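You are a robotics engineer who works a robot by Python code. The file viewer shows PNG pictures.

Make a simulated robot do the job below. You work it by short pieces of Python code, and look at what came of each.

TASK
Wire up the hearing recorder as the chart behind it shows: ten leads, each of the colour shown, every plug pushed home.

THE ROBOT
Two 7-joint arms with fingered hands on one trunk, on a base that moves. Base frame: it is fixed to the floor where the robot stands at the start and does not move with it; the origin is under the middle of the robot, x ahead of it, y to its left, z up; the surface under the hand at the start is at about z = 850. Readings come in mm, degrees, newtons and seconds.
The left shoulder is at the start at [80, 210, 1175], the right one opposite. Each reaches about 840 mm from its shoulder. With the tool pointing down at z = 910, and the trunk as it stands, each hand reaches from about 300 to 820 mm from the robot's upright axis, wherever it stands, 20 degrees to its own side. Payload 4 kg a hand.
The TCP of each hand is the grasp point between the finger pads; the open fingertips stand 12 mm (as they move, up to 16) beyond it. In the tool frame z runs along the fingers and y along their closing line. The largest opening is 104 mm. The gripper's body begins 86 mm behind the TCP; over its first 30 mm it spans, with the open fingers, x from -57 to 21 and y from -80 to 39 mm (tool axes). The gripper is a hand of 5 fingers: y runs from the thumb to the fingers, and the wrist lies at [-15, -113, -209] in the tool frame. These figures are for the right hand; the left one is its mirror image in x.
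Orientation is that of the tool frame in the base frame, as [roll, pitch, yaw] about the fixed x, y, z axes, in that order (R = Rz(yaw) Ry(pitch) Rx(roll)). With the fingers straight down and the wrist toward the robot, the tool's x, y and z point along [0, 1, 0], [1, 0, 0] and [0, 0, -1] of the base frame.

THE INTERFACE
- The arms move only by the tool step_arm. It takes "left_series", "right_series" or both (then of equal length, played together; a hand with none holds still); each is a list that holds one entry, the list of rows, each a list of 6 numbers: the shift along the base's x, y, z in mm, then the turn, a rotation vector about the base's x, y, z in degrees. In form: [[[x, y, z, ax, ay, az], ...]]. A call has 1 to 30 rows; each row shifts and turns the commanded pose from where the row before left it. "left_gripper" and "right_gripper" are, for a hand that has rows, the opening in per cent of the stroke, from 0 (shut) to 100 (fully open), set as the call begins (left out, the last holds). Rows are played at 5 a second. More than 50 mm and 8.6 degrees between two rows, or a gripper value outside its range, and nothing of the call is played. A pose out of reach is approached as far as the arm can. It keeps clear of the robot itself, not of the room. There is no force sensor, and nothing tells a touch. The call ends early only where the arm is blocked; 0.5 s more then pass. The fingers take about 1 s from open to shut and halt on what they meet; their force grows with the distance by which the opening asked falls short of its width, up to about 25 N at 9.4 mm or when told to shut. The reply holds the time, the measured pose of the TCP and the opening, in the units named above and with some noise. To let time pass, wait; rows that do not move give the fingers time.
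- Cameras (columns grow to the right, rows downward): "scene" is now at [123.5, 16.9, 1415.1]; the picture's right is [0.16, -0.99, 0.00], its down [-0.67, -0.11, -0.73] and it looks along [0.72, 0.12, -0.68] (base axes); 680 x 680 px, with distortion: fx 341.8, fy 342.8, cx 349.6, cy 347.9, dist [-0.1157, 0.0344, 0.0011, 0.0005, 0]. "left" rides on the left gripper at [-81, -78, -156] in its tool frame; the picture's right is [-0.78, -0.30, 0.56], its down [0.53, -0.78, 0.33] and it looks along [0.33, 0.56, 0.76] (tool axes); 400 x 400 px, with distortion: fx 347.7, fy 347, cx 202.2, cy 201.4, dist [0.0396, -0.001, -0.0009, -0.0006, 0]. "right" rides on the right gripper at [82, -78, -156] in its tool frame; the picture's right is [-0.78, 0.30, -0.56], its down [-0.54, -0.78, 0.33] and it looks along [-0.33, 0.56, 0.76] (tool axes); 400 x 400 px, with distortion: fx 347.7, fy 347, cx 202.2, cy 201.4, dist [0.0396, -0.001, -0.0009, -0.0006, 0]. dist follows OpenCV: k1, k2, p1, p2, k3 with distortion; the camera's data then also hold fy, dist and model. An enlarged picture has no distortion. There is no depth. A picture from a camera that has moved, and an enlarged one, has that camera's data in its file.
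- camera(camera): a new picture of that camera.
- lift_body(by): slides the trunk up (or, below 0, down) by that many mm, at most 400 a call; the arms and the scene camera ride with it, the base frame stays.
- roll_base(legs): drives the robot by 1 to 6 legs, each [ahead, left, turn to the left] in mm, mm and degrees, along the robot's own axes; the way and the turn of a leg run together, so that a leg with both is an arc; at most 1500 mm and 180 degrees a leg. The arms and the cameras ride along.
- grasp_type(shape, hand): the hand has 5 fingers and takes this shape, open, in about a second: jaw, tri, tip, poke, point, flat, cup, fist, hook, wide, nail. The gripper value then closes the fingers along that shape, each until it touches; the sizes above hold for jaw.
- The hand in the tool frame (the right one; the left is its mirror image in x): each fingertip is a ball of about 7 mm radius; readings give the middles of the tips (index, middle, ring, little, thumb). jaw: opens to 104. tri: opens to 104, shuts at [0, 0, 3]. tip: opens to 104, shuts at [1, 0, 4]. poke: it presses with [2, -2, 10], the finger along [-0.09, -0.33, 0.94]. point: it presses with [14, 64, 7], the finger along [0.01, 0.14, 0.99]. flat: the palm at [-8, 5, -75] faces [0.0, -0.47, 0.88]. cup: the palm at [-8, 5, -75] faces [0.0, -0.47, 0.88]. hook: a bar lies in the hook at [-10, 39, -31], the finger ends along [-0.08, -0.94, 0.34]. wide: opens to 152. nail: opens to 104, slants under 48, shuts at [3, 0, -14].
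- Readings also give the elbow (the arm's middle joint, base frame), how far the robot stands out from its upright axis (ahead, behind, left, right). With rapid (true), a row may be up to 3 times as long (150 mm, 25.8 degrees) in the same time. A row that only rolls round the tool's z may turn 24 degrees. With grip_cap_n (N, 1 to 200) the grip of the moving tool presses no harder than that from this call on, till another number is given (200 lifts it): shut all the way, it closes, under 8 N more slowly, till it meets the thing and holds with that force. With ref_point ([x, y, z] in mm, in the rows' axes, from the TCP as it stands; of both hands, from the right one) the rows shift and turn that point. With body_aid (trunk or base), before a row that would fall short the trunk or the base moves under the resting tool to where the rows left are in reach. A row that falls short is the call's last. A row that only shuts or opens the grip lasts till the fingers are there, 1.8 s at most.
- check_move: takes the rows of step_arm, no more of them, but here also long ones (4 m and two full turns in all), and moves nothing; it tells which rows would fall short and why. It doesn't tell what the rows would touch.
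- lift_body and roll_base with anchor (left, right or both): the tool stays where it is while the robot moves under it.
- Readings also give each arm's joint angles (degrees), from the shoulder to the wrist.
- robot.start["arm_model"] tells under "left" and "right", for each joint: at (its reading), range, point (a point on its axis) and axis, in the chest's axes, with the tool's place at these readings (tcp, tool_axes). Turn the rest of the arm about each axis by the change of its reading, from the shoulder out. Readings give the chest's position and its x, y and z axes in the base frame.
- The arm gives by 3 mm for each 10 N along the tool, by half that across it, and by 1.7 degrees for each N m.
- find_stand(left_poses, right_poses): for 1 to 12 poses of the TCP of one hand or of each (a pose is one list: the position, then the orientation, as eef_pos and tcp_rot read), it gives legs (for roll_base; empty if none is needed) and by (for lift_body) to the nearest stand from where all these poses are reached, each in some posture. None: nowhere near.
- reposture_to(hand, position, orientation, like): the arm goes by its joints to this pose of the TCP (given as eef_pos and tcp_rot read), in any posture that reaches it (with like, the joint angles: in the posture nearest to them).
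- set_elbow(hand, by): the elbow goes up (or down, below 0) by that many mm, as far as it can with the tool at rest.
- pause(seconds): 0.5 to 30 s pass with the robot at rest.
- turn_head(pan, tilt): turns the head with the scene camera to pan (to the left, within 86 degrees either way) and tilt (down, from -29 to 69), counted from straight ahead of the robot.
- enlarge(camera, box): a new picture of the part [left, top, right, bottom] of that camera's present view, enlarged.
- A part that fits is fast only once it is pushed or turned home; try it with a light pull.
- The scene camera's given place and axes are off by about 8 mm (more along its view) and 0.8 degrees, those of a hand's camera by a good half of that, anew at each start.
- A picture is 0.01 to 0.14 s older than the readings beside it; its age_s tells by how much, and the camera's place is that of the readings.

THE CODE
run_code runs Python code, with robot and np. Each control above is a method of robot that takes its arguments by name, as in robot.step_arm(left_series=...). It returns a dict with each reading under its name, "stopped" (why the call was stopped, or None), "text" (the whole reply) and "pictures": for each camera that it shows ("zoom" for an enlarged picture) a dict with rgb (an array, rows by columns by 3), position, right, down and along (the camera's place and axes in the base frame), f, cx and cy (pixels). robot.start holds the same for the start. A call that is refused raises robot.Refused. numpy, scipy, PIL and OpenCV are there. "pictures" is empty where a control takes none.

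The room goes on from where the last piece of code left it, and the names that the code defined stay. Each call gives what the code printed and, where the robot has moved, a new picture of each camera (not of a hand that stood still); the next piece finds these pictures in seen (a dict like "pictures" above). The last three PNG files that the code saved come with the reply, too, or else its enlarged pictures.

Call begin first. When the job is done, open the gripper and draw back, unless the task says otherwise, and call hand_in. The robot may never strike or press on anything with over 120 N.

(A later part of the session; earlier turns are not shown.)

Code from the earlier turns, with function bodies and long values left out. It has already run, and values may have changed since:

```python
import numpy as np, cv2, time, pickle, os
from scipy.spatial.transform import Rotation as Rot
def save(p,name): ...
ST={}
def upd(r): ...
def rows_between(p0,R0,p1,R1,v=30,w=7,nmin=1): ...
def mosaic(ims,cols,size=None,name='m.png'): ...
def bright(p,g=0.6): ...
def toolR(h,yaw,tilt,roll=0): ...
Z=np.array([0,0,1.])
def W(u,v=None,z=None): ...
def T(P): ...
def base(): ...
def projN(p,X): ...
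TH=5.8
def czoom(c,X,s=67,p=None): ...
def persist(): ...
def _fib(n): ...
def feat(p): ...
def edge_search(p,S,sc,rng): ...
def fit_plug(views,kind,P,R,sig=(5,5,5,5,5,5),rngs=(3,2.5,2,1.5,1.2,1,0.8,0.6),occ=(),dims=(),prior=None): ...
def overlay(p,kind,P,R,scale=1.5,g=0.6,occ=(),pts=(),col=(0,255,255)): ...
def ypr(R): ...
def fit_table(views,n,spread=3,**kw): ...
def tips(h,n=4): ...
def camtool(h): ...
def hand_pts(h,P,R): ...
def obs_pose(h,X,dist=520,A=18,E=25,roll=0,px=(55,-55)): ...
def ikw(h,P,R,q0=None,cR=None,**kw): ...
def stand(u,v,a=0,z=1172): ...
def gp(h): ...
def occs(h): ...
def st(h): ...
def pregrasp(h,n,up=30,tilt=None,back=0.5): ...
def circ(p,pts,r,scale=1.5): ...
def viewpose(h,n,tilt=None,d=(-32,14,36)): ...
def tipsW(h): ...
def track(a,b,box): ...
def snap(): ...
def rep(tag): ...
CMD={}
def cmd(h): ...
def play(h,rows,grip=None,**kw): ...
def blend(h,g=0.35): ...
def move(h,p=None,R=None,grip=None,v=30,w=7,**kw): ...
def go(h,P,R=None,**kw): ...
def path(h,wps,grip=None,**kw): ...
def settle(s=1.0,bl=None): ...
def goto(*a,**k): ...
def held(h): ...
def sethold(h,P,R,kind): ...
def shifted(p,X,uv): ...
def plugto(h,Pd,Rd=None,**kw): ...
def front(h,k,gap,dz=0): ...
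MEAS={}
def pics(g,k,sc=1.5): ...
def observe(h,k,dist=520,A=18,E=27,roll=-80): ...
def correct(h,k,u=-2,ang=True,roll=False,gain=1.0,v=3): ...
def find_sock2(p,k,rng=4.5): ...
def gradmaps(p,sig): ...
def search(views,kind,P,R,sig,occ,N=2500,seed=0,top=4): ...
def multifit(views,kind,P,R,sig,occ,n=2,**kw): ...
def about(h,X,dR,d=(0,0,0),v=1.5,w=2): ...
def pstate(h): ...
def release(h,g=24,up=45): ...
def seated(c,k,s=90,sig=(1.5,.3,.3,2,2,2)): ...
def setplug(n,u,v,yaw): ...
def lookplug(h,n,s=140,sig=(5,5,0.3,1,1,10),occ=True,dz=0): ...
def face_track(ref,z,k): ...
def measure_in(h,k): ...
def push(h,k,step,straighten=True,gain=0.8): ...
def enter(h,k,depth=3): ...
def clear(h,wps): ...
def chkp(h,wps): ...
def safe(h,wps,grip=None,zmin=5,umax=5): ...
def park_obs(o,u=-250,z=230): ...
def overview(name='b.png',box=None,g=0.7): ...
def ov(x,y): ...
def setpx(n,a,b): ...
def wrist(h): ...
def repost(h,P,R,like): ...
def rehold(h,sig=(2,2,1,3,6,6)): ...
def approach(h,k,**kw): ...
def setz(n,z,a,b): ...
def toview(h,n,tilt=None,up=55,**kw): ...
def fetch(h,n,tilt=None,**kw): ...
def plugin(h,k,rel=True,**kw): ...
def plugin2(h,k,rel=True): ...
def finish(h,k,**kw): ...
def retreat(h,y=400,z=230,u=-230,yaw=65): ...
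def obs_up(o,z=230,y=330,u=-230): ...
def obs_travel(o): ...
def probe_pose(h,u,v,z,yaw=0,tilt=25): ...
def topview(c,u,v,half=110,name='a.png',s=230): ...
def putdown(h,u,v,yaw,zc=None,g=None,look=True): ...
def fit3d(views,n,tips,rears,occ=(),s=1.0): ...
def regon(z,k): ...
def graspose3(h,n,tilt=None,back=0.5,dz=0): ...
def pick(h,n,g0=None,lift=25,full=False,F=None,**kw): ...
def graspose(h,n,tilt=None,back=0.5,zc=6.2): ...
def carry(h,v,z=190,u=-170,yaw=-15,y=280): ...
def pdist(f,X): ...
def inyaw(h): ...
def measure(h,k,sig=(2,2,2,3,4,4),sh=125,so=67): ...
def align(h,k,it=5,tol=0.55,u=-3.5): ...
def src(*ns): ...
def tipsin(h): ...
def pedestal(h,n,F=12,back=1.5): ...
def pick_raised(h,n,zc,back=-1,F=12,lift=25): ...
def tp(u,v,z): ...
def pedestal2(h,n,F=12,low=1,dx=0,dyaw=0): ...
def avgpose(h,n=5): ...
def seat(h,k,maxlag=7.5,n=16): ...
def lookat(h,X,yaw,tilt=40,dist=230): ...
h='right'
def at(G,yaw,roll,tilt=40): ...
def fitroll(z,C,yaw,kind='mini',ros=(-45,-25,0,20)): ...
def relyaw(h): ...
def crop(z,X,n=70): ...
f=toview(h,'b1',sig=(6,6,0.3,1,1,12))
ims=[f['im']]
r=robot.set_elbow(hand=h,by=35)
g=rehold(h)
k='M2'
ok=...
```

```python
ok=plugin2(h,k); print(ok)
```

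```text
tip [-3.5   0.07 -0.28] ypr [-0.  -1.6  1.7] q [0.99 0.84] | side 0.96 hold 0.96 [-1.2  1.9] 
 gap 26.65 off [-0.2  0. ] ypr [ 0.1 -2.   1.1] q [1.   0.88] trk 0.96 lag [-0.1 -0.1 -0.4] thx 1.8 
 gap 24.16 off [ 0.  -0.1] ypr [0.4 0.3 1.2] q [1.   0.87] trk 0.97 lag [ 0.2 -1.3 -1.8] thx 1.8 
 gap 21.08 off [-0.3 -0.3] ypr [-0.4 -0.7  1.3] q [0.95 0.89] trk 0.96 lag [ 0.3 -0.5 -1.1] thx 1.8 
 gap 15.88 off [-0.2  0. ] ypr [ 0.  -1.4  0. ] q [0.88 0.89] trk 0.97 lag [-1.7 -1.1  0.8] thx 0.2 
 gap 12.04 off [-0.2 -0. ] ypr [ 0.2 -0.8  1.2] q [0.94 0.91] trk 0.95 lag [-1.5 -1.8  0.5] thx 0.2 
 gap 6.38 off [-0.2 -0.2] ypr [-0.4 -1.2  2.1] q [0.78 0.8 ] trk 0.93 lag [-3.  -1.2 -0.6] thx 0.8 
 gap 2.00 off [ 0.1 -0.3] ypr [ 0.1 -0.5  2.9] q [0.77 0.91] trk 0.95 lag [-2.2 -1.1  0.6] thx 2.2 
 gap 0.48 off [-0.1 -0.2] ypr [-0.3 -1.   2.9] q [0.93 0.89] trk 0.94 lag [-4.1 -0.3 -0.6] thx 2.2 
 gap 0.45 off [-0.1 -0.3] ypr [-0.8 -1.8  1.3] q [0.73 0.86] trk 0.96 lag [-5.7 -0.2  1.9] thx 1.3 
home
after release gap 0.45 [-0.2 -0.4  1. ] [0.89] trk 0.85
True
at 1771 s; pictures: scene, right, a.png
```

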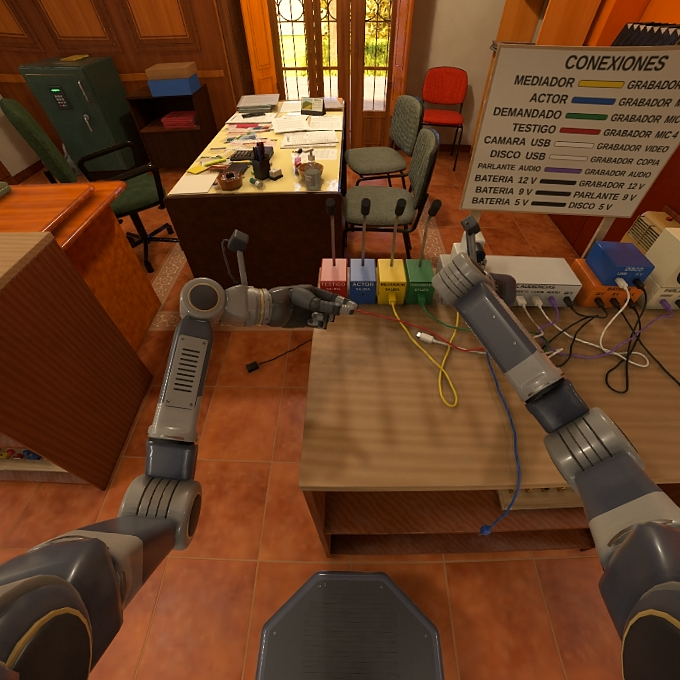

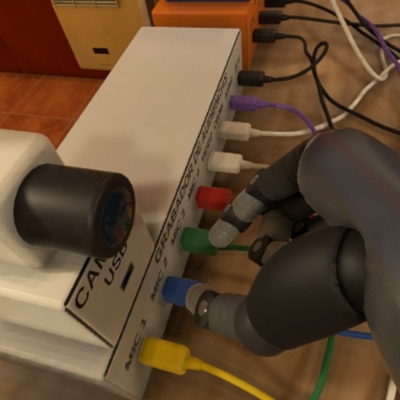

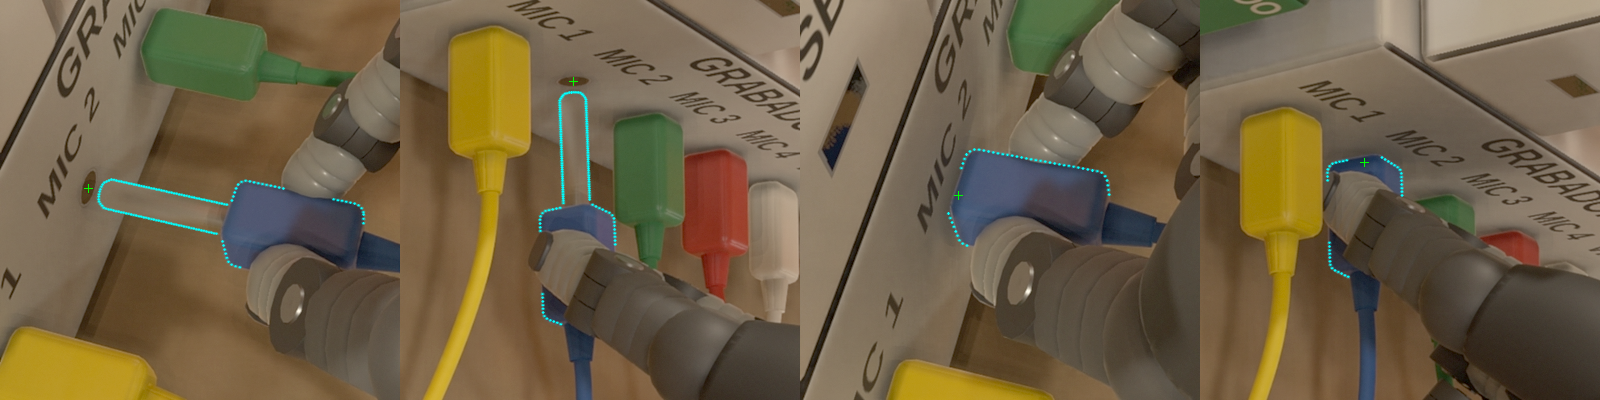

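```python
retreat('right'); obs_travel('left'); settle(0.8); st('right'); st('left'); print(base())
im=overview('b.png')
z1=czoom('scene',W(-450,160,-80),200); save(bright(z1),'a.png')
print(ST.keys())
```

```text
right tcp [-230.5   18.1  232.9] w 21.9 q [ 71.  62. -38.  94.  67. -89.  35.] elb [-587.  -39.  169.]
left tcp [-235.8  485.1  225.7] w 20.8 q [ 25.  37. -16.  94.  77. -92.  66.] elb [-509.  702.   77.]
[-733.56  418.6    -0.2 ]
dict_keys(['stopped', 't', 'left_eef_pos', 'left_tcp_rot', 'left_gripper_width', 'left_shape', 'left_fingertips', 'left_joint angles', 'left_elbow', 'right_eef_pos', 'right_tcp_rot', 'right_gripper_width', 'right_shape', 'right_fingertips', 'right_joint angles', 'right_elbow', 'trunk travel left (down, up)', 'robot x, y, heading', 'stands out', 'chest position', 'chest axes', 'head pan, tilt', 'arm_model', "right joints allow a turn about the tool's z of", '5.89 times; it has an f, cx and cy of its own', '5.87 times; it has an f, cx and cy of its own', '5.03 times; it has an f, cx and cy of its own', '6.08 times; it has an f, cx and cy of its own', '13.90 times; it has an f, cx and cy of its own', 'taken', "left joints allow a turn about the tool's z of", '2.16 times; it has an f, cx and cy of its own', '2.09 times; it has an f, cx and cy of its own', '10.06 times; it has an f, cx and cy of its own', '11.11 times; it has an f, cx and cy of its own', '11.23 times; it has an f, cx and cy of its own', '11.18 times; it has an f, cx and cy of its own', '10.82 times; it has an f, cx and cy of its own', '10.77 times; it has an f, cx and cy of its own', '8.74 times; it has an f, cx and cy of its own', '9.16 times; it has an f, cx and cy of its own', '9.48 times; it has an f, cx and cy of its own', '9.62 times; it has an f, cx and cy of its own',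 '9.55 times; it has an f, cx and cy of its own', '9.23 times; it has an f, cx and cy of its own', '8.85 times; it has an f, cx and cy of its own', '4.05 times; it has an f, cx and cy of its own', '3.99 times; it has an f, cx and cy of its own', '4.01 times; it has an f, cx and cy of its own', '4.06 times; it has an f, cx and cy of its own', '4.04 times; it has an f, cx and cy of its own', '4.03 times; it has an f, cx and cy of its own', '4.02 times; it has an f, cx and cy of its own', '4.00 times; it has an f, cx and cy of its own', '5.96 times; it has an f, cx and cy of its own', '2.36 times; it has an f, cx and cy of its own', '2.12 times; it has an f, cx and cy of its own', '5.00 times; it has an f, cx and cy of its own', '5.05 times; it has an f, cx and cy of its own', '5.02 times; it has an f, cx and cy of its own', '12.88 times; it has an f, cx and cy of its own', '9.35 times; it has an f, cx and cy of its own', '9.60 times; it has an f, cx and cy of its own', '9.44 times; it has an f, cx and cy of its own', '9.22 times; it has an f, cx and cy of its own', '9.43 times; it has an f, cx and cy of its own', '9.50 times; it has an f, cx and cy of its own', '3.64 times; it has an f, cx and cy of its own', '2.50 times; it has an f, cx and cy of its own', '3.21 times; it has an f, cx and cy of its own', '3.20 times; it has an f, cx and cy of its own', '5.97 times; it has an f, cx and cy of its own', '5.98 times; it has an f, cx and cy of its own', '3.48 times; it has an f, cx and cy of its own', '2.52 times; it has an f, cx and cy of its own', '5.71 times; it has an f, cx and cy of its own', '4.46 times; it has an f, cx and cy of its own', '2.86 times; it has an f, cx and cy of its own', '2.87 times; it has an f, cx and cy of its own', '2.77 times; it has an f, cx and cy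 of its own', '2.76 times; it has an f, cx and cy of its own', 'right hand out of reach, approached as far as the arm can', '2.00 times; it has an f, cx and cy of its own', '2.59 times; it has an f, cx and cy of its own', '2.97 times; it has an f, cx and cy of its own', '2.46 times; it has an f, cx and cy of its own', '2.08 times; it has an f, cx and cy of its own', '2.07 times; it has an f, cx and cy of its own', '5.94 times; it has an f, cx and cy of its own', '3.41 times; it has an f, cx and cy of its own', '1.74 times; it has an f, cx and cy of its own', '1.75 times; it has an f, cx and cy of its own', '2.67 times; it has an f, cx and cy of its own', '2.35 times; it has an f, cx and cy of its own', '2.03 times; it has an f, cx and cy of its own', '2.10 times; it has an f, cx and cy of its own', '4.96 times; it has an f, cx and cy of its own', '3.34 times; it has an f, cx and cy of its own', '3.91 times; it has an f, cx and cy of its own', '2.05 times; it has an f, cx and cy of its own', '2.17 times; it has an f, cx and cy of its own', '8.00 times; it has an f, cx and cy of its own', '6.68 times; it has an f, cx and cy of its own', '3.74 times; it has an f, cx and cy of its own', '3.52 times; it has an f, cx and cy of its own', '3.16 times; it has an f, cx and cy of its own', '3.14 times; it has an f, cx and cy of its own', '2.01 times; it has an f, cx and cy of its own', '3.68 times; it has an f, cx and cy of its own', '2.88 times; it has an f, cx and cy of its own', '3.53 times; it has an f, cx and cy of its own', '3.17 times; it has an f, cx and cy of its own', '2.70 times; it has an f, cx and cy of its own', '2.49 times; it has an f, cx and cy of its own', '2.84 times; it has an f, cx and cy of its own', '2.51 times; it has an f, cx and cy of its own', '2.83 times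; it has an f, cx and cy of its own', '2.56 times; it has an f, cx and cy of its own', '2.82 times; it has an f, cx and cy of its own', '2.85 times; it has an f, cx and cy of its own', '2.30 times; it has an f, cx and cy of its own', '2.22 times; it has an f, cx and cy of its own', '2.13 times; it has an f, cx and cy of its own', '3.08 times; it has an f, cx and cy of its own', '12.90 times; it has an f, cx and cy of its own', '8.03 times; it has an f, cx and cy of its own', '2.40 times; it has an f, cx and cy of its own', '2.79 times; it has an f, cx and cy of its own', '2.90 times; it has an f, cx and cy of its own', '2.63 times; it has an f, cx and cy of its own', '3.62 times; it has an f, cx and cy of its own', '3.25 times; it has an f, cx and cy of its own', '2.75 times; it has an f, cx and cy of its own', '8.91 times; it has an f, cx and cy of its own', '10.00 times; it has an f, cx and cy of its own', '2.71 times; it has an f, cx and cy of its own', '2.48 times; it has an f, cx and cy of its own', '2.55 times; it has an f, cx and cy of its own', '2.81 times; it has an f, cx and cy of its own', '3.81 times; it has an f, cx and cy of its own', '3.43 times; it has an f, cx and cy of its own', '1.91 times; it has an f, cx and cy of its own', '2.62 times; it has an f, cx and cy of its own', '2.41 times; it has an f, cx and cy of its own', '3.89 times; it has an f, cx and cy of its own', '13.44 times; it has an f, cx and cy of its own', '10.02 times; it has an f, cx and cy of its own', '2.28 times; it has an f, cx and cy of its own', '13.35 times; it has an f, cx and cy of its own', '2.29 times; it has an f, cx and cy of its own', '2.18 times; it has an f, cx and cy of its own', '3.29 times; it has an f, cx and cy of its own', '2.33 times; it has an f, cx and cy of its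 own', '2.20 times; it has an f, cx and cy of its own', '6.67 times; it has an f, cx and cy of its own', '2.26 times; it has an f, cx and cy of its own', '3.24 times; it has an f, cx and cy of its own', '2.91 times; it has an f, cx and cy of its own', '3.03 times; it has an f, cx and cy of its own'])
at 1777 s; pictures: scene, right, left, b.png, a.png
```

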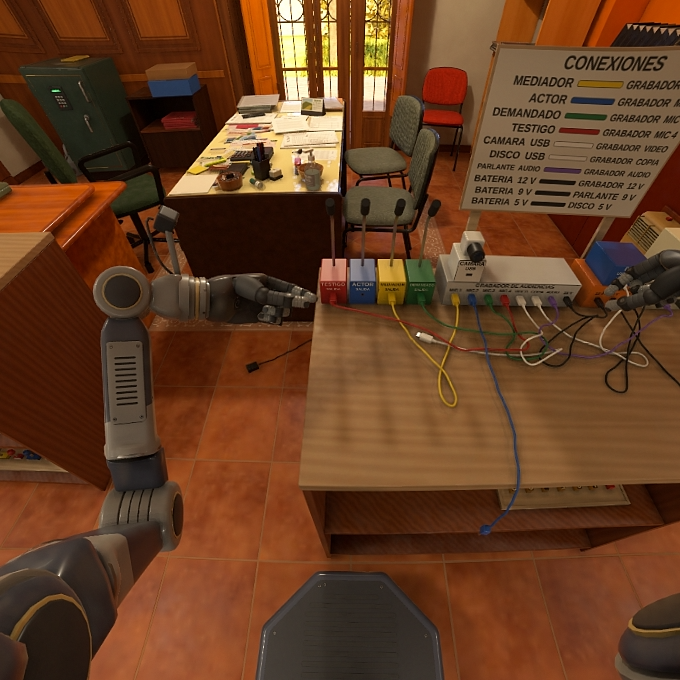

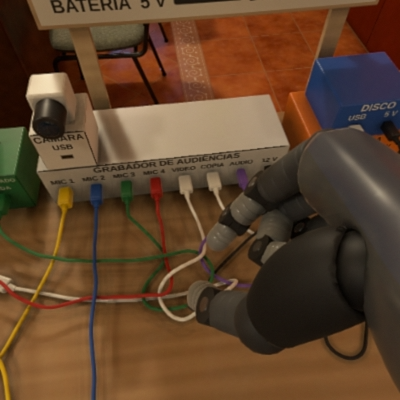

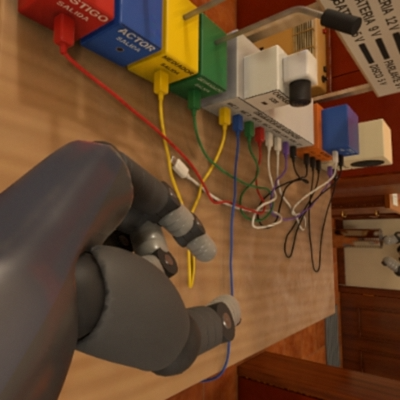

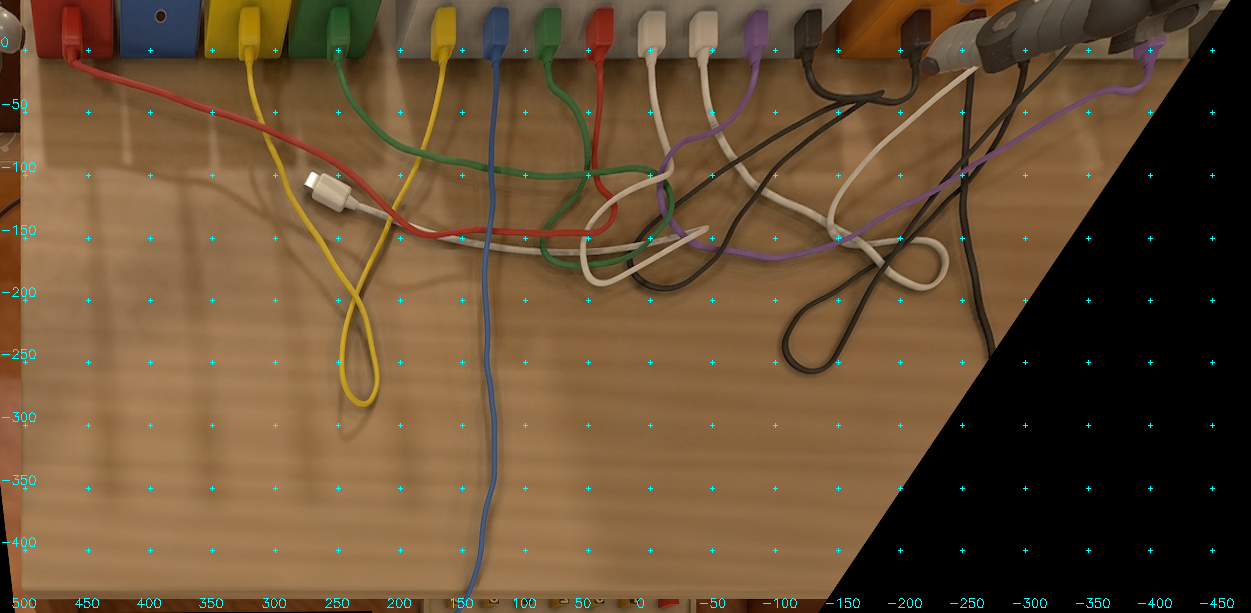

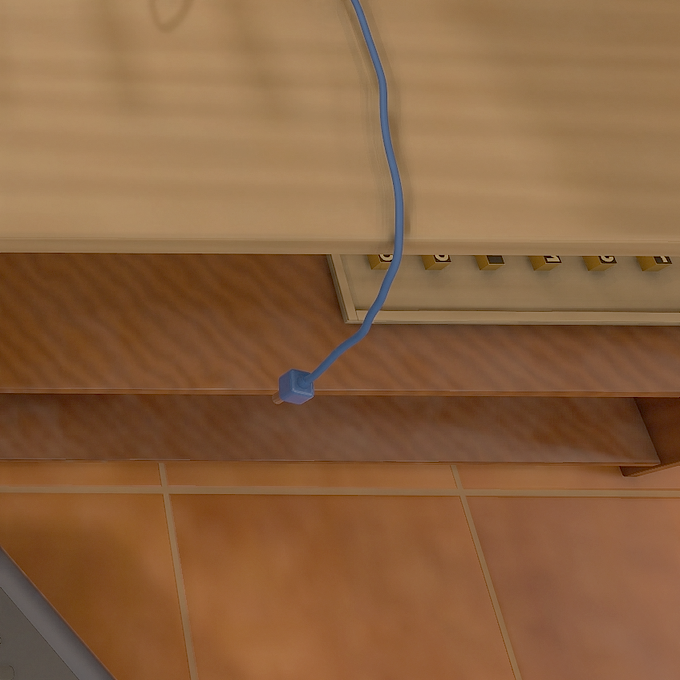

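```python
X=W(-470,150,-50)
for A in (0,10,-10):
  for E in (25,35):
    P,R=obs_pose('left',X,520,A,E,-80); print(A,E,T(P).round(),chkp('left',[(P,R)]),clear('left',[(P,R)]))
print(ST['stands out'],ST['trunk travel left (down, up)'])
```

```text
0 25 [-534.  478.   62.] True (1, -175)
0 35 [-534.  454.  117.] True (66, -175)
10 25 [-590.  462.   62.] True (1, -175)
left left hand would fall short: row 6 (row 6: the arm would meet the robot's body; short by 41.0 mm and 1.0 degrees; the last pose is in reach with the trunk moved by 50.0 mm; with body_aid the robot looks for a place from which the rows are in reach)
left fingertips at the last pose, as now bent (base frame): [[265.0, 525.0, 961.0], [258.0, 578.0, 974.0], [250.0, 592.0, 965.0], [245.0, 601.0, 956.0], [237.0, 530.0, 983.0]]
10 35 [-586.  438.  117.] False (66, -175)
-10 25 [-476.  484.   62.] True (1, -175)
-10 35 [-480.  460.  117.] True (66, -175)
[563.0, 270.0, 345.0, 525.0] [-553.0, 287.0]
at 1777 s; pictures: scene
```

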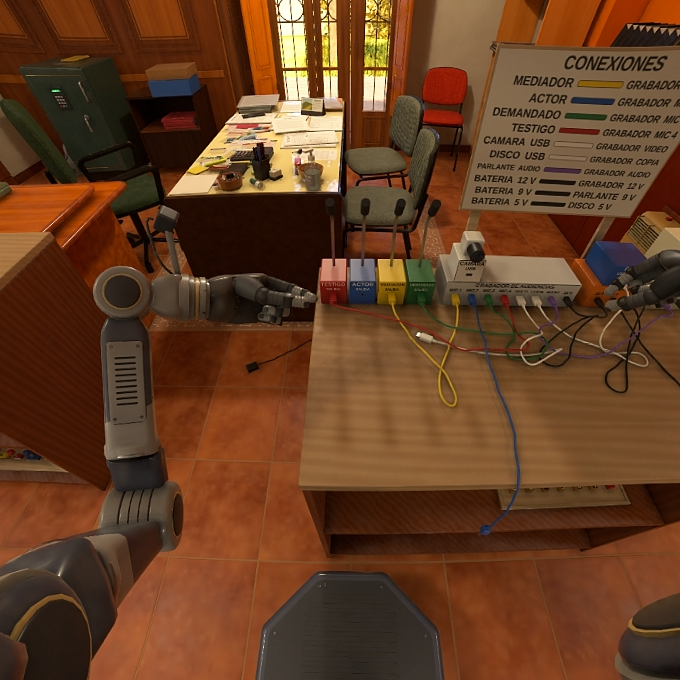

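```python
P,R=obs_pose('left',X,560,-10,32,-80); print(T(P).round(),clear('left',[(P,R)]))
safe('left',[(P,R,30,7)]); settle(0.8,'left'); st('left')
zl=czoom('left',X,130); zs=czoom('scene',W(-470,170,-50),130)
print(zl.keys(), zl['rgb'].shape, zs['rgb'].shape)
mosaic([bright(zl),bright(zs)],2,size=680,name='a.png')
```

```text
[-473.  502.  122.] (69, -175)
left tcp [-474.1  501.6  124.9] w 20.8 q [  81.   13.  -66.  116.   89. -116.   47.] elb [-664.  694.   28.]
dict_keys(['position', 'right', 'down', 'along', 'f', 'cx', 'cy', 'age_s', 'rgb', 'cam']) (400, 400, 3) (680, 680, 3)
at 1780 s; pictures: scene, left, a.png
```

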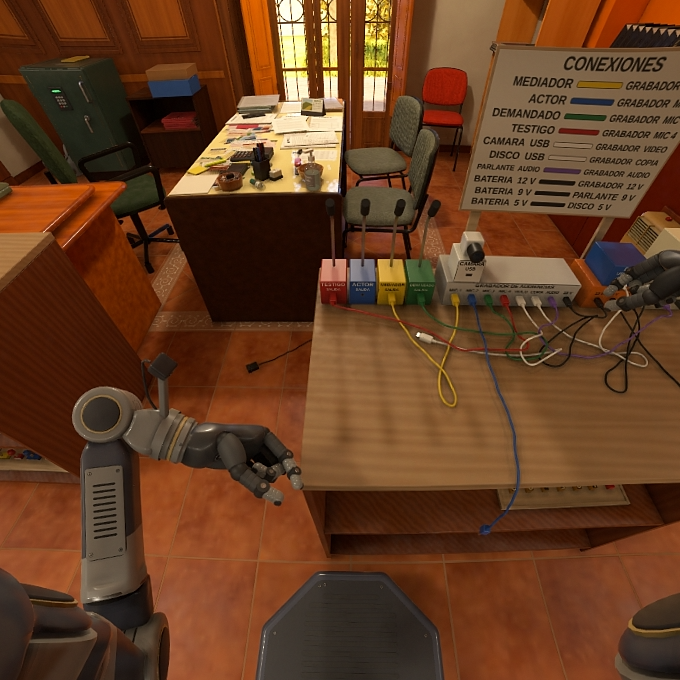

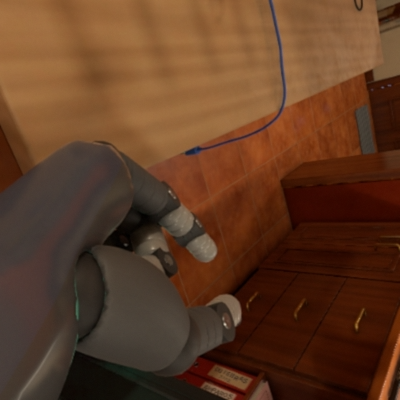

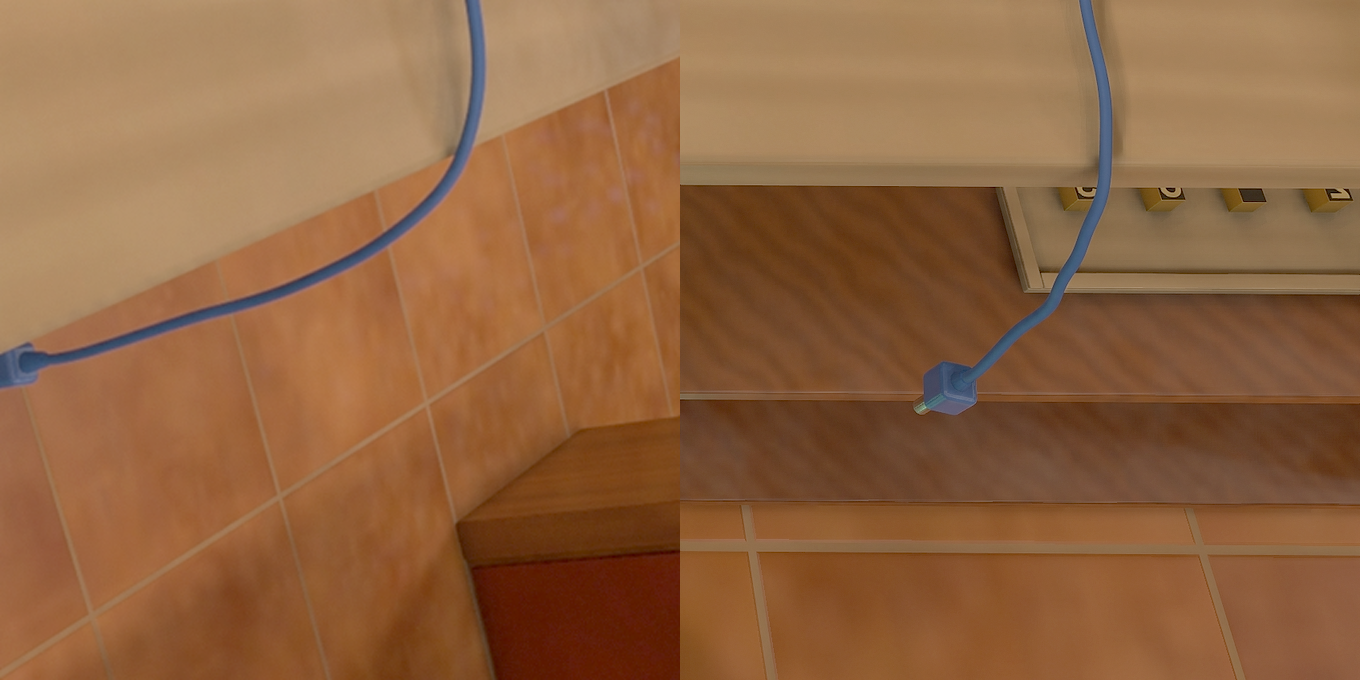

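```python
def rayP(z,x,y): 
    d=z['along']+(x-z['cx'])/z['f']*z['right']+(y-z['cy'])/z['f']*z['down']; return z['position'],d/np.linalg.norm(d)
def tri2(za,a,zb,b):
    p,d=rayP(za,*a); q,e=rayP(zb,*b); A=np.array([d,-e]).T; t=np.linalg.lstsq(A,q-p,rcond=None)[0]; X1,X2=p+t[0]*d,q+t[1]*e
    return (X1+X2)/2,np.linalg.norm(X1-X2)
def bluemask(z):
    r=z['rgb'].astype(float); return (r[...,2]>r[...,0]*1.05+3)
def skel(z):
    m=bluemask(z).astype(np.uint8); m=cv2.morphologyEx(m,cv2.MORPH_OPEN,np.ones((2,2))); D=cv2.distanceTransform(m,cv2.DIST_L2,5); D=cv2.GaussianBlur(D,(0,0),0.8)
    mx=cv2.dilate(D,np.ones((3,3))); ys,xs=np.nonzero((D>1)&(D>mx-0.35)); return np.c_[xs,ys].astype(float)
def cord3(za,zb,step=18):
    A=skel(za); B=skel(zb); out=[]; used=[]
    for a in A[np.argsort(A[:,1])]:
        if used and min(np.linalg.norm(np.array(used)-a,axis=1))<step: continue
        a=A[np.linalg.norm(A-a,axis=1)<3].mean(0); used.append(a)
        r=[tri2(za,a,zb,b) for b in B[::2]]; i=int(np.argmin([x[1] for x in r])); out.append((r[i][0],r[i][1]))
    return out
zl=czoom('left',W(-455,170,-90),190); zs=czoom('scene',W(-470,170,-50),130)
for X_,e in cord3(zs,zl): print(T(X_).round(1),round(e,2))
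mosaic([bright(zl),bright(zs)],2,size=680,name='a.png')
```

```text
[-375.2  134.1    9.2] 0.03
[-381.2  134.8    8.6] 0.57
[-388.   135.2    8. ] 0.0
[-394.7  135.9    8.2] 0.02
[-400.4  135.6    6.6] 0.12
[-406.2  135.9    5.2] 0.25
[-412.5  136.9    4.2] 0.12
[-418.2  138.     2.5] 0.12
[-423.7  138.8    0.1] 0.09
[-428.3  139.1   -4.1] 0.01
[-433.2  139.7   -7.5] 0.2
[-437.4  139.7  -14. ] 0.1
[-440.9  140.5  -21. ] 0.05
[-444.3  141.1  -29.1] 0.01
[-448.   141.6  -36.5] 0.02
[-450.6  141.6  -46.7] 0.03
[-452.4  140.9  -59.2] 0.16
[-455.   139.5  -72.7] 0.07
[-456.3  138.9  -87.6] 0.34
[-456.8  140.3  -99.7] 0.53
[-457.7  140.4 -115.8] 0.57
[-459.2  141.6 -128.1] 0.32
[-460.6  141.1 -146.1] 0.05
[-461.6  143.4 -188.3] 0.21
at 1780 s; pictures: a.png
```

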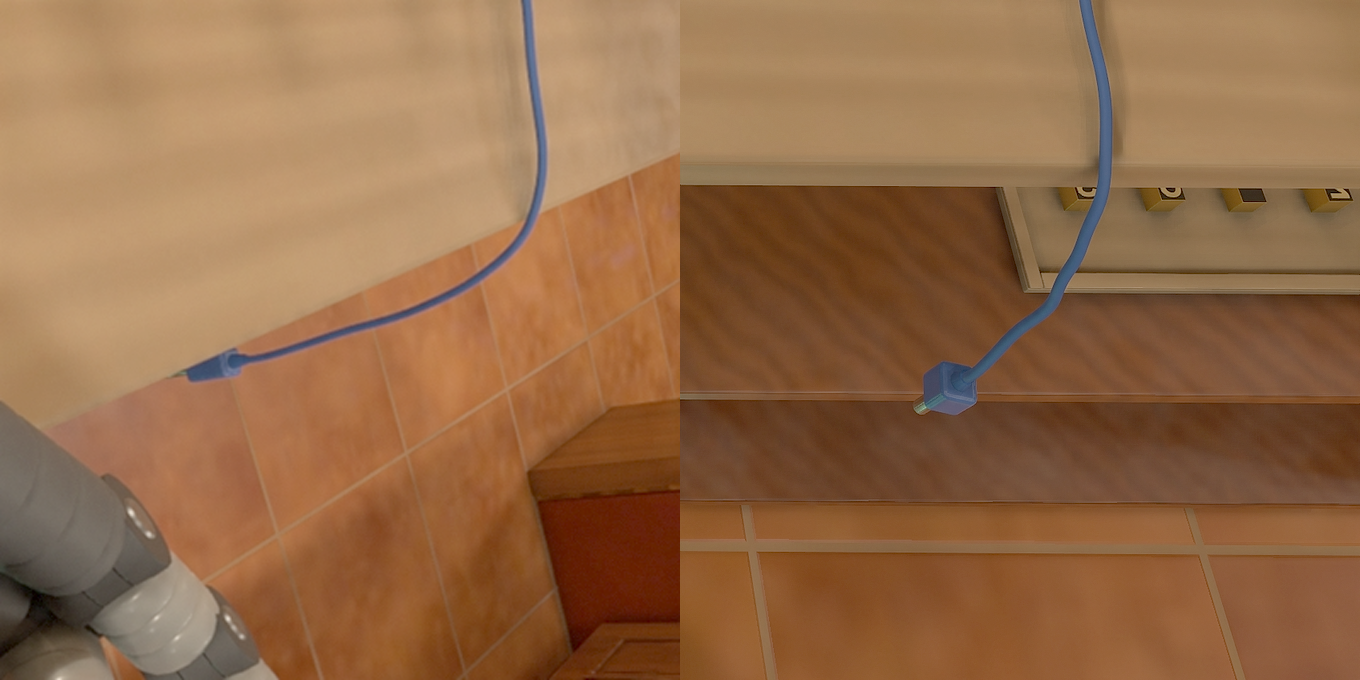

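```python
CORD=np.array([T(x) for x,e in cord3(zs,zl)])
obs_travel('left'); st('left')
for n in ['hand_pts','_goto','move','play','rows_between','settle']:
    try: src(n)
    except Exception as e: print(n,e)
def rpy(R): return list(map(float,Rot.from_matrix(R).as_euler('xyz',degrees=True)))
poses=[list(map(float,W(-444,141,-29)))+rpy(toolR('left',TH-25,60)), list(map(float,W(-420,141,200)))+rpy(toolR('left',TH-25,50)), list(map(float,W(-330,340,190)))+rpy(toolR('left',TH-90,50)), list(map(float,W(-335,190,20)))+rpy(toolR('left',TH-100,15))]
print(robot.find_stand(left_poses=poses)['text'][:600])
```

```text
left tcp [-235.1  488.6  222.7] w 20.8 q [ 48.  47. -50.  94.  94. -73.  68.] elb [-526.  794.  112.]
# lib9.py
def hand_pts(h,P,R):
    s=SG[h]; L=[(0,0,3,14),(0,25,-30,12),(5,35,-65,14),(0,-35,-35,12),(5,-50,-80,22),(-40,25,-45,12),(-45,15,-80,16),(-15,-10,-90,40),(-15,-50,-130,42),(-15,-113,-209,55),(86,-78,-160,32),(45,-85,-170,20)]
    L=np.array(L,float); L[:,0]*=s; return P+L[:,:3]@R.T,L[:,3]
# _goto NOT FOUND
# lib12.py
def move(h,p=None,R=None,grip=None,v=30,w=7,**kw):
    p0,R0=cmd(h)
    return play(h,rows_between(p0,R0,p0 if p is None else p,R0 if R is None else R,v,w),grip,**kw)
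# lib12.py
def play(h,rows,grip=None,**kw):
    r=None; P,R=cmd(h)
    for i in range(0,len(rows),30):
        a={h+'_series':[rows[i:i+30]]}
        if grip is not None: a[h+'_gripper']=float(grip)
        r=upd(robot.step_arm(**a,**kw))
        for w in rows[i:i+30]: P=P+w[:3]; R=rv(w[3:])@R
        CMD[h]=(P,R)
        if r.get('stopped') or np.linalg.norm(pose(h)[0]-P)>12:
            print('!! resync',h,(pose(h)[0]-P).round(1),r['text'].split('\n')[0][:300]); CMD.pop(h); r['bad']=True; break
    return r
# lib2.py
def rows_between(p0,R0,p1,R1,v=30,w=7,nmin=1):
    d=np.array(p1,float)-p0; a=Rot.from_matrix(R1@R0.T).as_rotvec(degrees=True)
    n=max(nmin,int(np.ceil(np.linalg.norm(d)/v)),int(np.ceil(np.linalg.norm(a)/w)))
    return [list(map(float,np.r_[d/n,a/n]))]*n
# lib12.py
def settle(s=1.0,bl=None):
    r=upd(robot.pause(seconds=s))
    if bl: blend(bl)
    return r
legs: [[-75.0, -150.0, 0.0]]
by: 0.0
at 1783 s; pictures: scene, left
```

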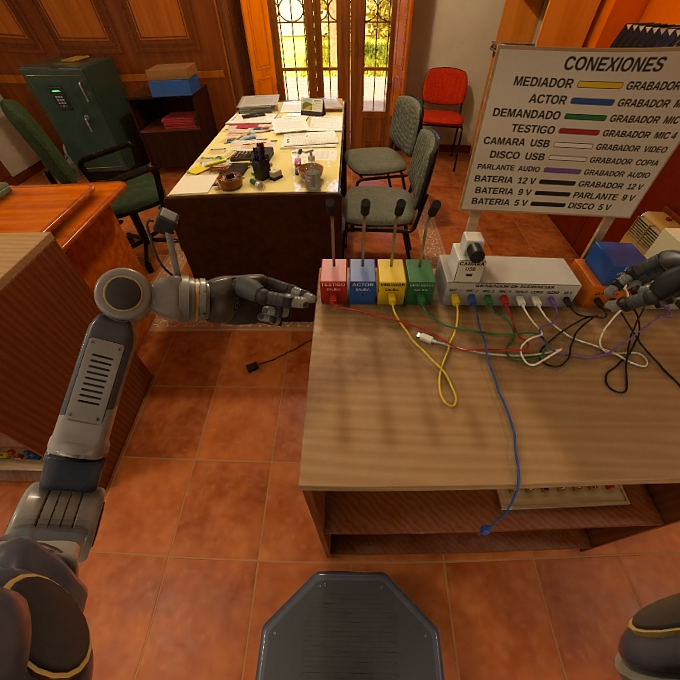

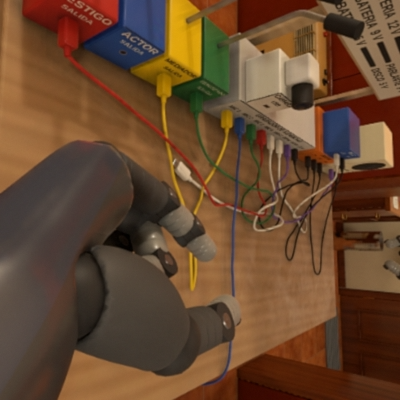

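```python
for px in [(528,470),(590,622),(620,400)]:
    p,d=rayP(zl,px[0]*400/680,px[1]*400/680); t=-p[2]/d[2]; print(px,T(p+t*d).round())
print(T([0,0,850]).round(), base())
```

```text
(528, 470) [ -959. -1277.  -854.]
(590, 622) [-1296. -1367.  -854.]
(620, 400) [ -956. -1687.  -854.]
[-891.  -64.   -4.] [-733.56  418.6    -0.2 ]
at 1783 s; pictures: none, as the robot has not moved
```

```python
goto(-850,419); goto(-850,20); print(base())
h='left'
upd(robot.grasp_type(shape='tri',hand='left')); CMD.clear()
Rg=toolR(h,TH-15,60); Pg=W(-444,141,-29)
wps=[(W(-400,200,180),toolR(h,TH-30,45)),(Pg-Rg[:,2]*70+Z*30,Rg),(Pg,Rg),(W(-444,141,100),Rg),(W(-415,141,200),Rg),(W(-330,340,190),toolR(h,TH-90,50)),(W(-335,190,20),toolR(h,TH-100,15))]
print(chkp(h,wps)); st(h); print(ST['left_fingertips'],ST['left_gripper_width'])
```

```text
base [-854.69  422.46   -0.4 ]
base [-849.72   18.19   -0.5 ]
[-849.73   18.09   -0.5 ]
True
left tcp [-346.8   89.3  221.6] w 93.8 q [ 48.  47. -50.  94.  94. -73.  67.] elb [-637.  395.  110.]
[[-7.6, 56.7, 3.2], [10.0, 50.5, 4.0], [25.0, -6.9, -56.1], [36.7, -8.7, -62.5], [0.3, -57.2, 2.2]] 93.8
at 1790 s; pictures: scene, right, left
```

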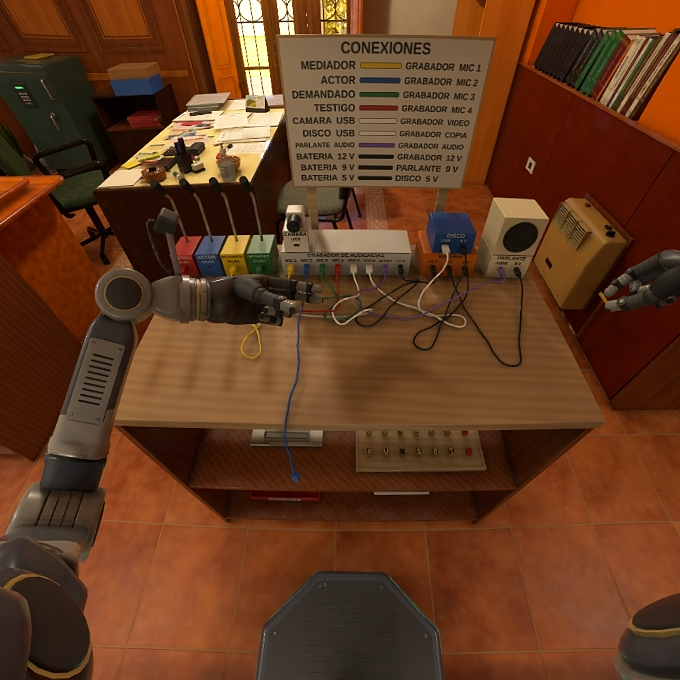

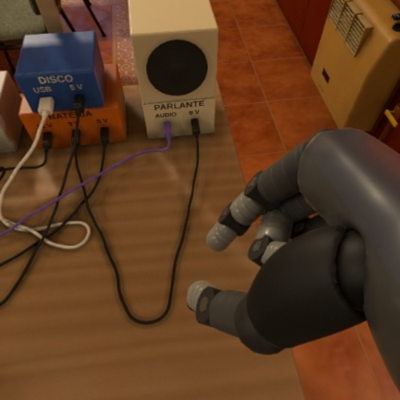

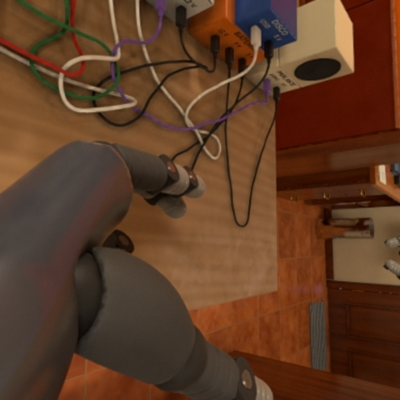

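```python
wps=[(W(-460,180,160),toolR(h,TH-30,45)),(Pg-Rg[:,2]*70+Z*30,Rg,20,6),(Pg-Rg[:,2]*50,Rg,10,6)]
r=path(h,wps,grip=26); settle(1.0,h); st(h); print(ST['left_fingertips'],T(tipsW(h)).round(1))
zl=czoom('left',Pg,200); zs=czoom('scene',Pg,110)
for X_,e in cord3(zl,zs,16): print(T(X_).round(1),round(e,2))
mosaic([bright(zl),bright(zs)],2,size=680,name='a.png')
```

```text
!! resync left [ 46.9  14.3 176.5] t: 1792.6
left tcp [-437.8  161.4  172.4] w 27.2 q [  59.   45.  -77.  144.   18. -102.  117.] elb [-675.  417.  111.]
[[-7.6, 21.5, 4.2], [8.8, 20.5, 3.5], [25.0, -6.9, -56.1], [35.8, -8.7, -62.3], [0.0, -20.5, 3.5]] [[-417.4  172.3  171.7]
 [-427.8  177.5  160.1]
 [-484.5  197.4  191.1]
 [-494.9  203.3  187.4]
 [-449.5  144.2  173.6]]
[-319.6  132.8   24.6] 62.61
[-314.9  132.1   10.3] 53.64
[-314.5  131.2    1.8] 44.82
[-316.1  130.5   -4.3] 35.64
[-319.4  130.2   -7.7] 26.53
[-325.9  129.7   -6.3] 17.51
[-334.2  129.2   -1.4] 9.24
[-343.1  128.9    4.9] 1.11
[-352.6  131.     5.3] 0.11
[-361.3  133.5    4.7] 0.32
[-370.9  135.5    4.9] 0.1
[-379.5  136.8    4.5] 0.09
[-387.9  137.4    4.4] 0.02
[-457.4  143.1 -127.3] 0.02
[-460.5  143.3 -195.7] 0.99
at 1794 s; pictures: scene, left, a.png
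```

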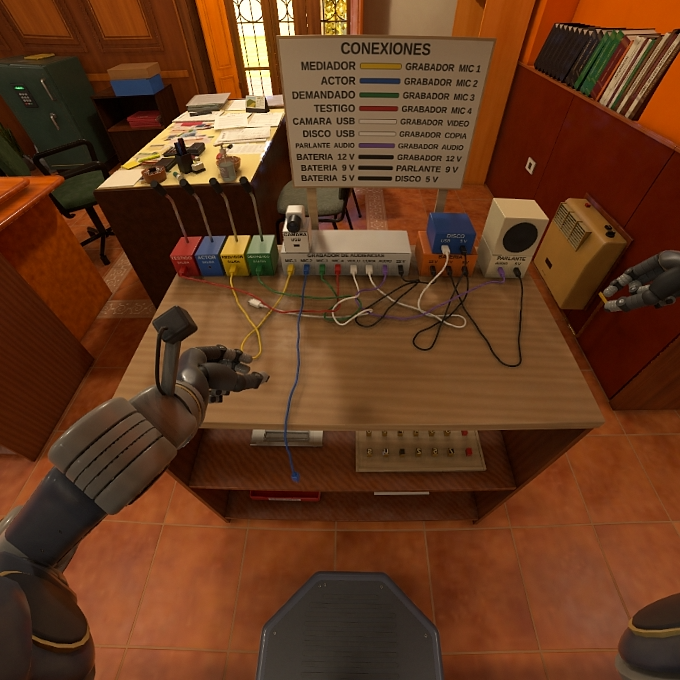

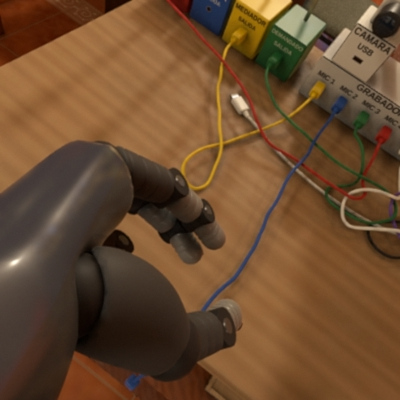

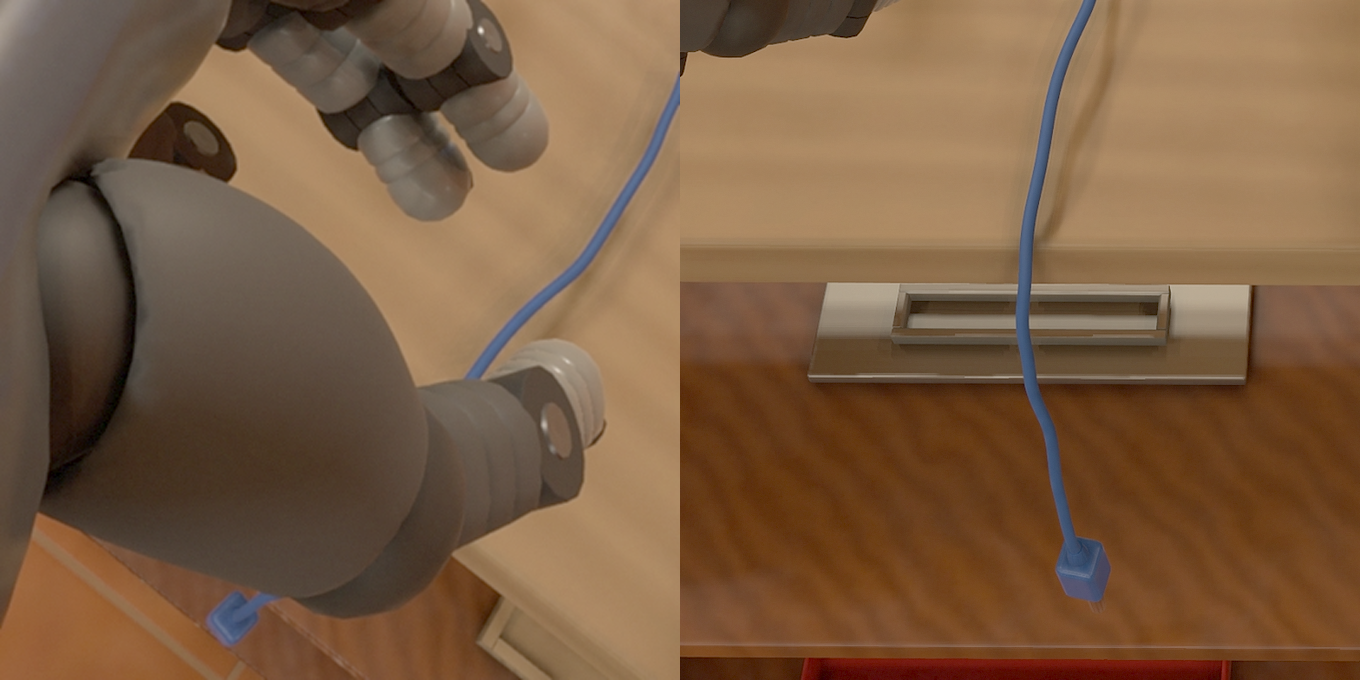

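```python
hp=ST['head pan, tilt']; print(hp)
ims=[]
for pan in (86,-86):
    r=robot.turn_head(pan=pan,tilt=55); ims.append(r['pictures']['scene']['rgb'].copy()); pic=r['pictures']['scene']
    im=ims[-1]
    for u in (-1100,-1200,-1300,-1400):
        for v in range(-600,701,100):
            X_=W(u,v,-854)
            if (X_-pic['position'])@pic['along']>300:
                x,y=projN(pic,X_); 
                if 0<x<680 and 0<y<680: cv2.circle(im,(int(x),int(y)),3,(0,255,255) if u!=-1300 else (0,255,0),-1)
r=upd(robot.turn_head(pan=hp[0],tilt=hp[1]))
mosaic(ims,2,size=680,name='a.png')
```

```text
[0.0, 49.9]
Traceback (most recent call last):
  File "code241", line 4, in <module>
    r=robot.turn_head(pan=pan,tilt=55); ims.append(r['pictures']['scene']['rgb'].copy()); pic=r['pictures']['scene']
                                                   ~~~~~~~~~~~~~^^^^^^^^^
KeyError: 'scene'
at 1796 s; pictures: scene
```

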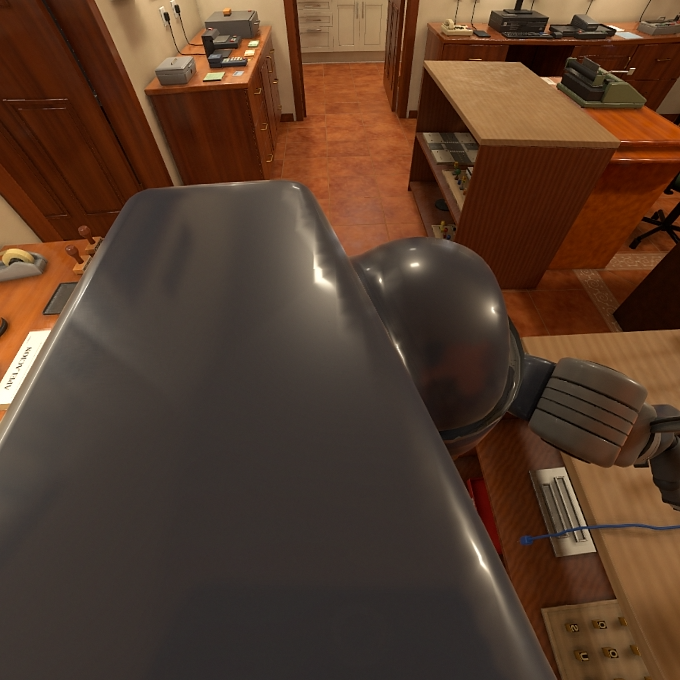

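```python
pic=seen['scene']
def rayD(pic,x,y):
    K=np.array([[341.8,0,349.6],[0,342.8,347.9],[0,0,1]]); n=cv2.undistortPoints(np.array([[[x,y]]],float),K,np.array([-0.1157,0.0344,0.0011,0.0005,0]))[0,0]
    d=np.array(pic['along'])+n[0]*np.array(pic['right'])+n[1]*np.array(pic['down']); return np.array(pic['position']),d
for px in [(100,238),(5,405),(0,245)]:
    p,d=rayD(pic,*px); t=(760-p[2])/d[2]; print(px,T(p+t*d).round())
r=upd(robot.turn_head(pan=0,tilt=49.9)); CMD.clear(); st('left')
print(ST['chest position'],T(ST['chest position']))
for j in robot.start['arm_model']['left'] if isinstance(robot.start['arm_model']['left'],list) else [robot.start['arm_model']['left']]: print(j)
```

```text
(100, 238) [-1553.  1041.   -94.]
(5, 405) [-1561.   451.   -94.]
(0, 245) [-1903.  1051.   -94.]
left tcp [-437.9  161.4  172.4] w 27.2 q [  59.   45.  -77.  144.   18. -102.  117.] elb [-675.  417.  111.]
[33.9, 89.0, 1178.2] [-848.52   21.08  323.9 ]
{'at': [48.3, 80.81, -28.48, 90.92, 55.09, -115.44, 14.37], 'range': [[-107.0, 107.0], [-66.0, 124.0], [-147.0, 147.0], [2.0, 147.0], [-164.0, 164.0], [-115.0, 115.0], [-172.0, 172.0]], 'point': [[76.7, 208.3, 70.6], [76.9, 208.4, 0.6], [136.0, 274.8, -13.5], [265.1, 433.9, -63.8], [293.7, 397.5, 22.6], [382.7, 351.5, 200.3], [425.1, 351.6, 144.6]], 'axis': [[-0.0027, -0.0014, 1.0], [0.7466, -0.6652, 0.0011], [-0.6571, -0.7373, 0.1569], [0.6069, -0.6409, -0.47], [-0.4365, 0.2255, -0.871], [-0.1975, -0.9685, -0.1518], [-0.6052, -0.0014, 0.796]], 'slides': [False, False, False, False, False, False, False], 'tcp': [497.1, 336.9, -8.5], 'tool_axes': [[0.0, 1.0, 0.0017], [1.0, 0.0, 0.0043], [0.0043, 0.0017, -1.0]]}
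at 1798 s; pictures: scene
```

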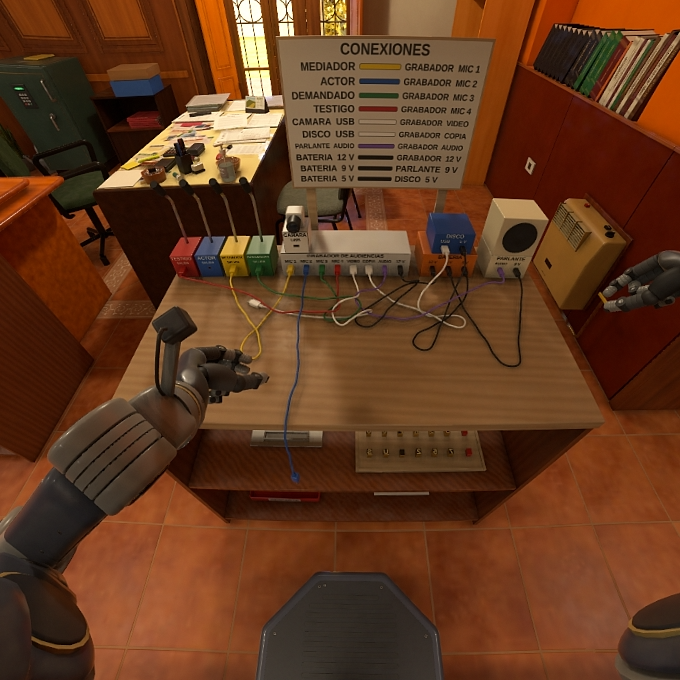

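```python
upd(robot.lift_body(by=150)); settle(0.6); CMD.clear(); st('left')
def chk2(h,wps):
    p0,R0=cmd(h); rows=[]
    for w in wps:
        P=w[0] if w[0] is not None else p0; R=w[1] if w[1] is not None else R0; rows+=rows_between(p0,R0,P,R,45,8); p0,R0=P,R
    t=robot.check_move(**{h+'_series':[rows[:30]]})['text']; print(len(rows),t[:500]); return 'every row is in reach' in t
Rg=toolR(h,TH-20,60)
wps=[(W(-470,160,120),toolR(h,TH-30,50)),(Pg-Rg[:,2]*70+Z*30,Rg),(Pg,Rg),(W(-444,141,100),Rg),(W(-415,141,200),Rg),(W(-330,340,190),toolR(h,TH-90,50))]
chk2(h,wps)
```

```text
left tcp [-435.8  161.3  323.1] w 27.2 q [  58.   46.  -76.  144.   19. -103.  118.] elb [-670.  421.  256.]
24 left hand would fall short: row 1, 2, 3, 4, 5, 6, 7 (row 1: the arm would meet the robot's body; short by 38.0 mm and 3.0 degrees; another posture of the arm reaches the last pose; with body_aid the robot looks for a place from which the rows are in reach)
left fingertips at the last pose, as now bent (base frame): [[538.0, 454.0, 1048.0], [537.0, 464.0, 1035.0], [503.0, 518.0, 1061.0], [501.0, 529.0, 1056.0], [496.0, 455.0, 1042.0]]
at 1801 s; pictures: scene, right, left
```

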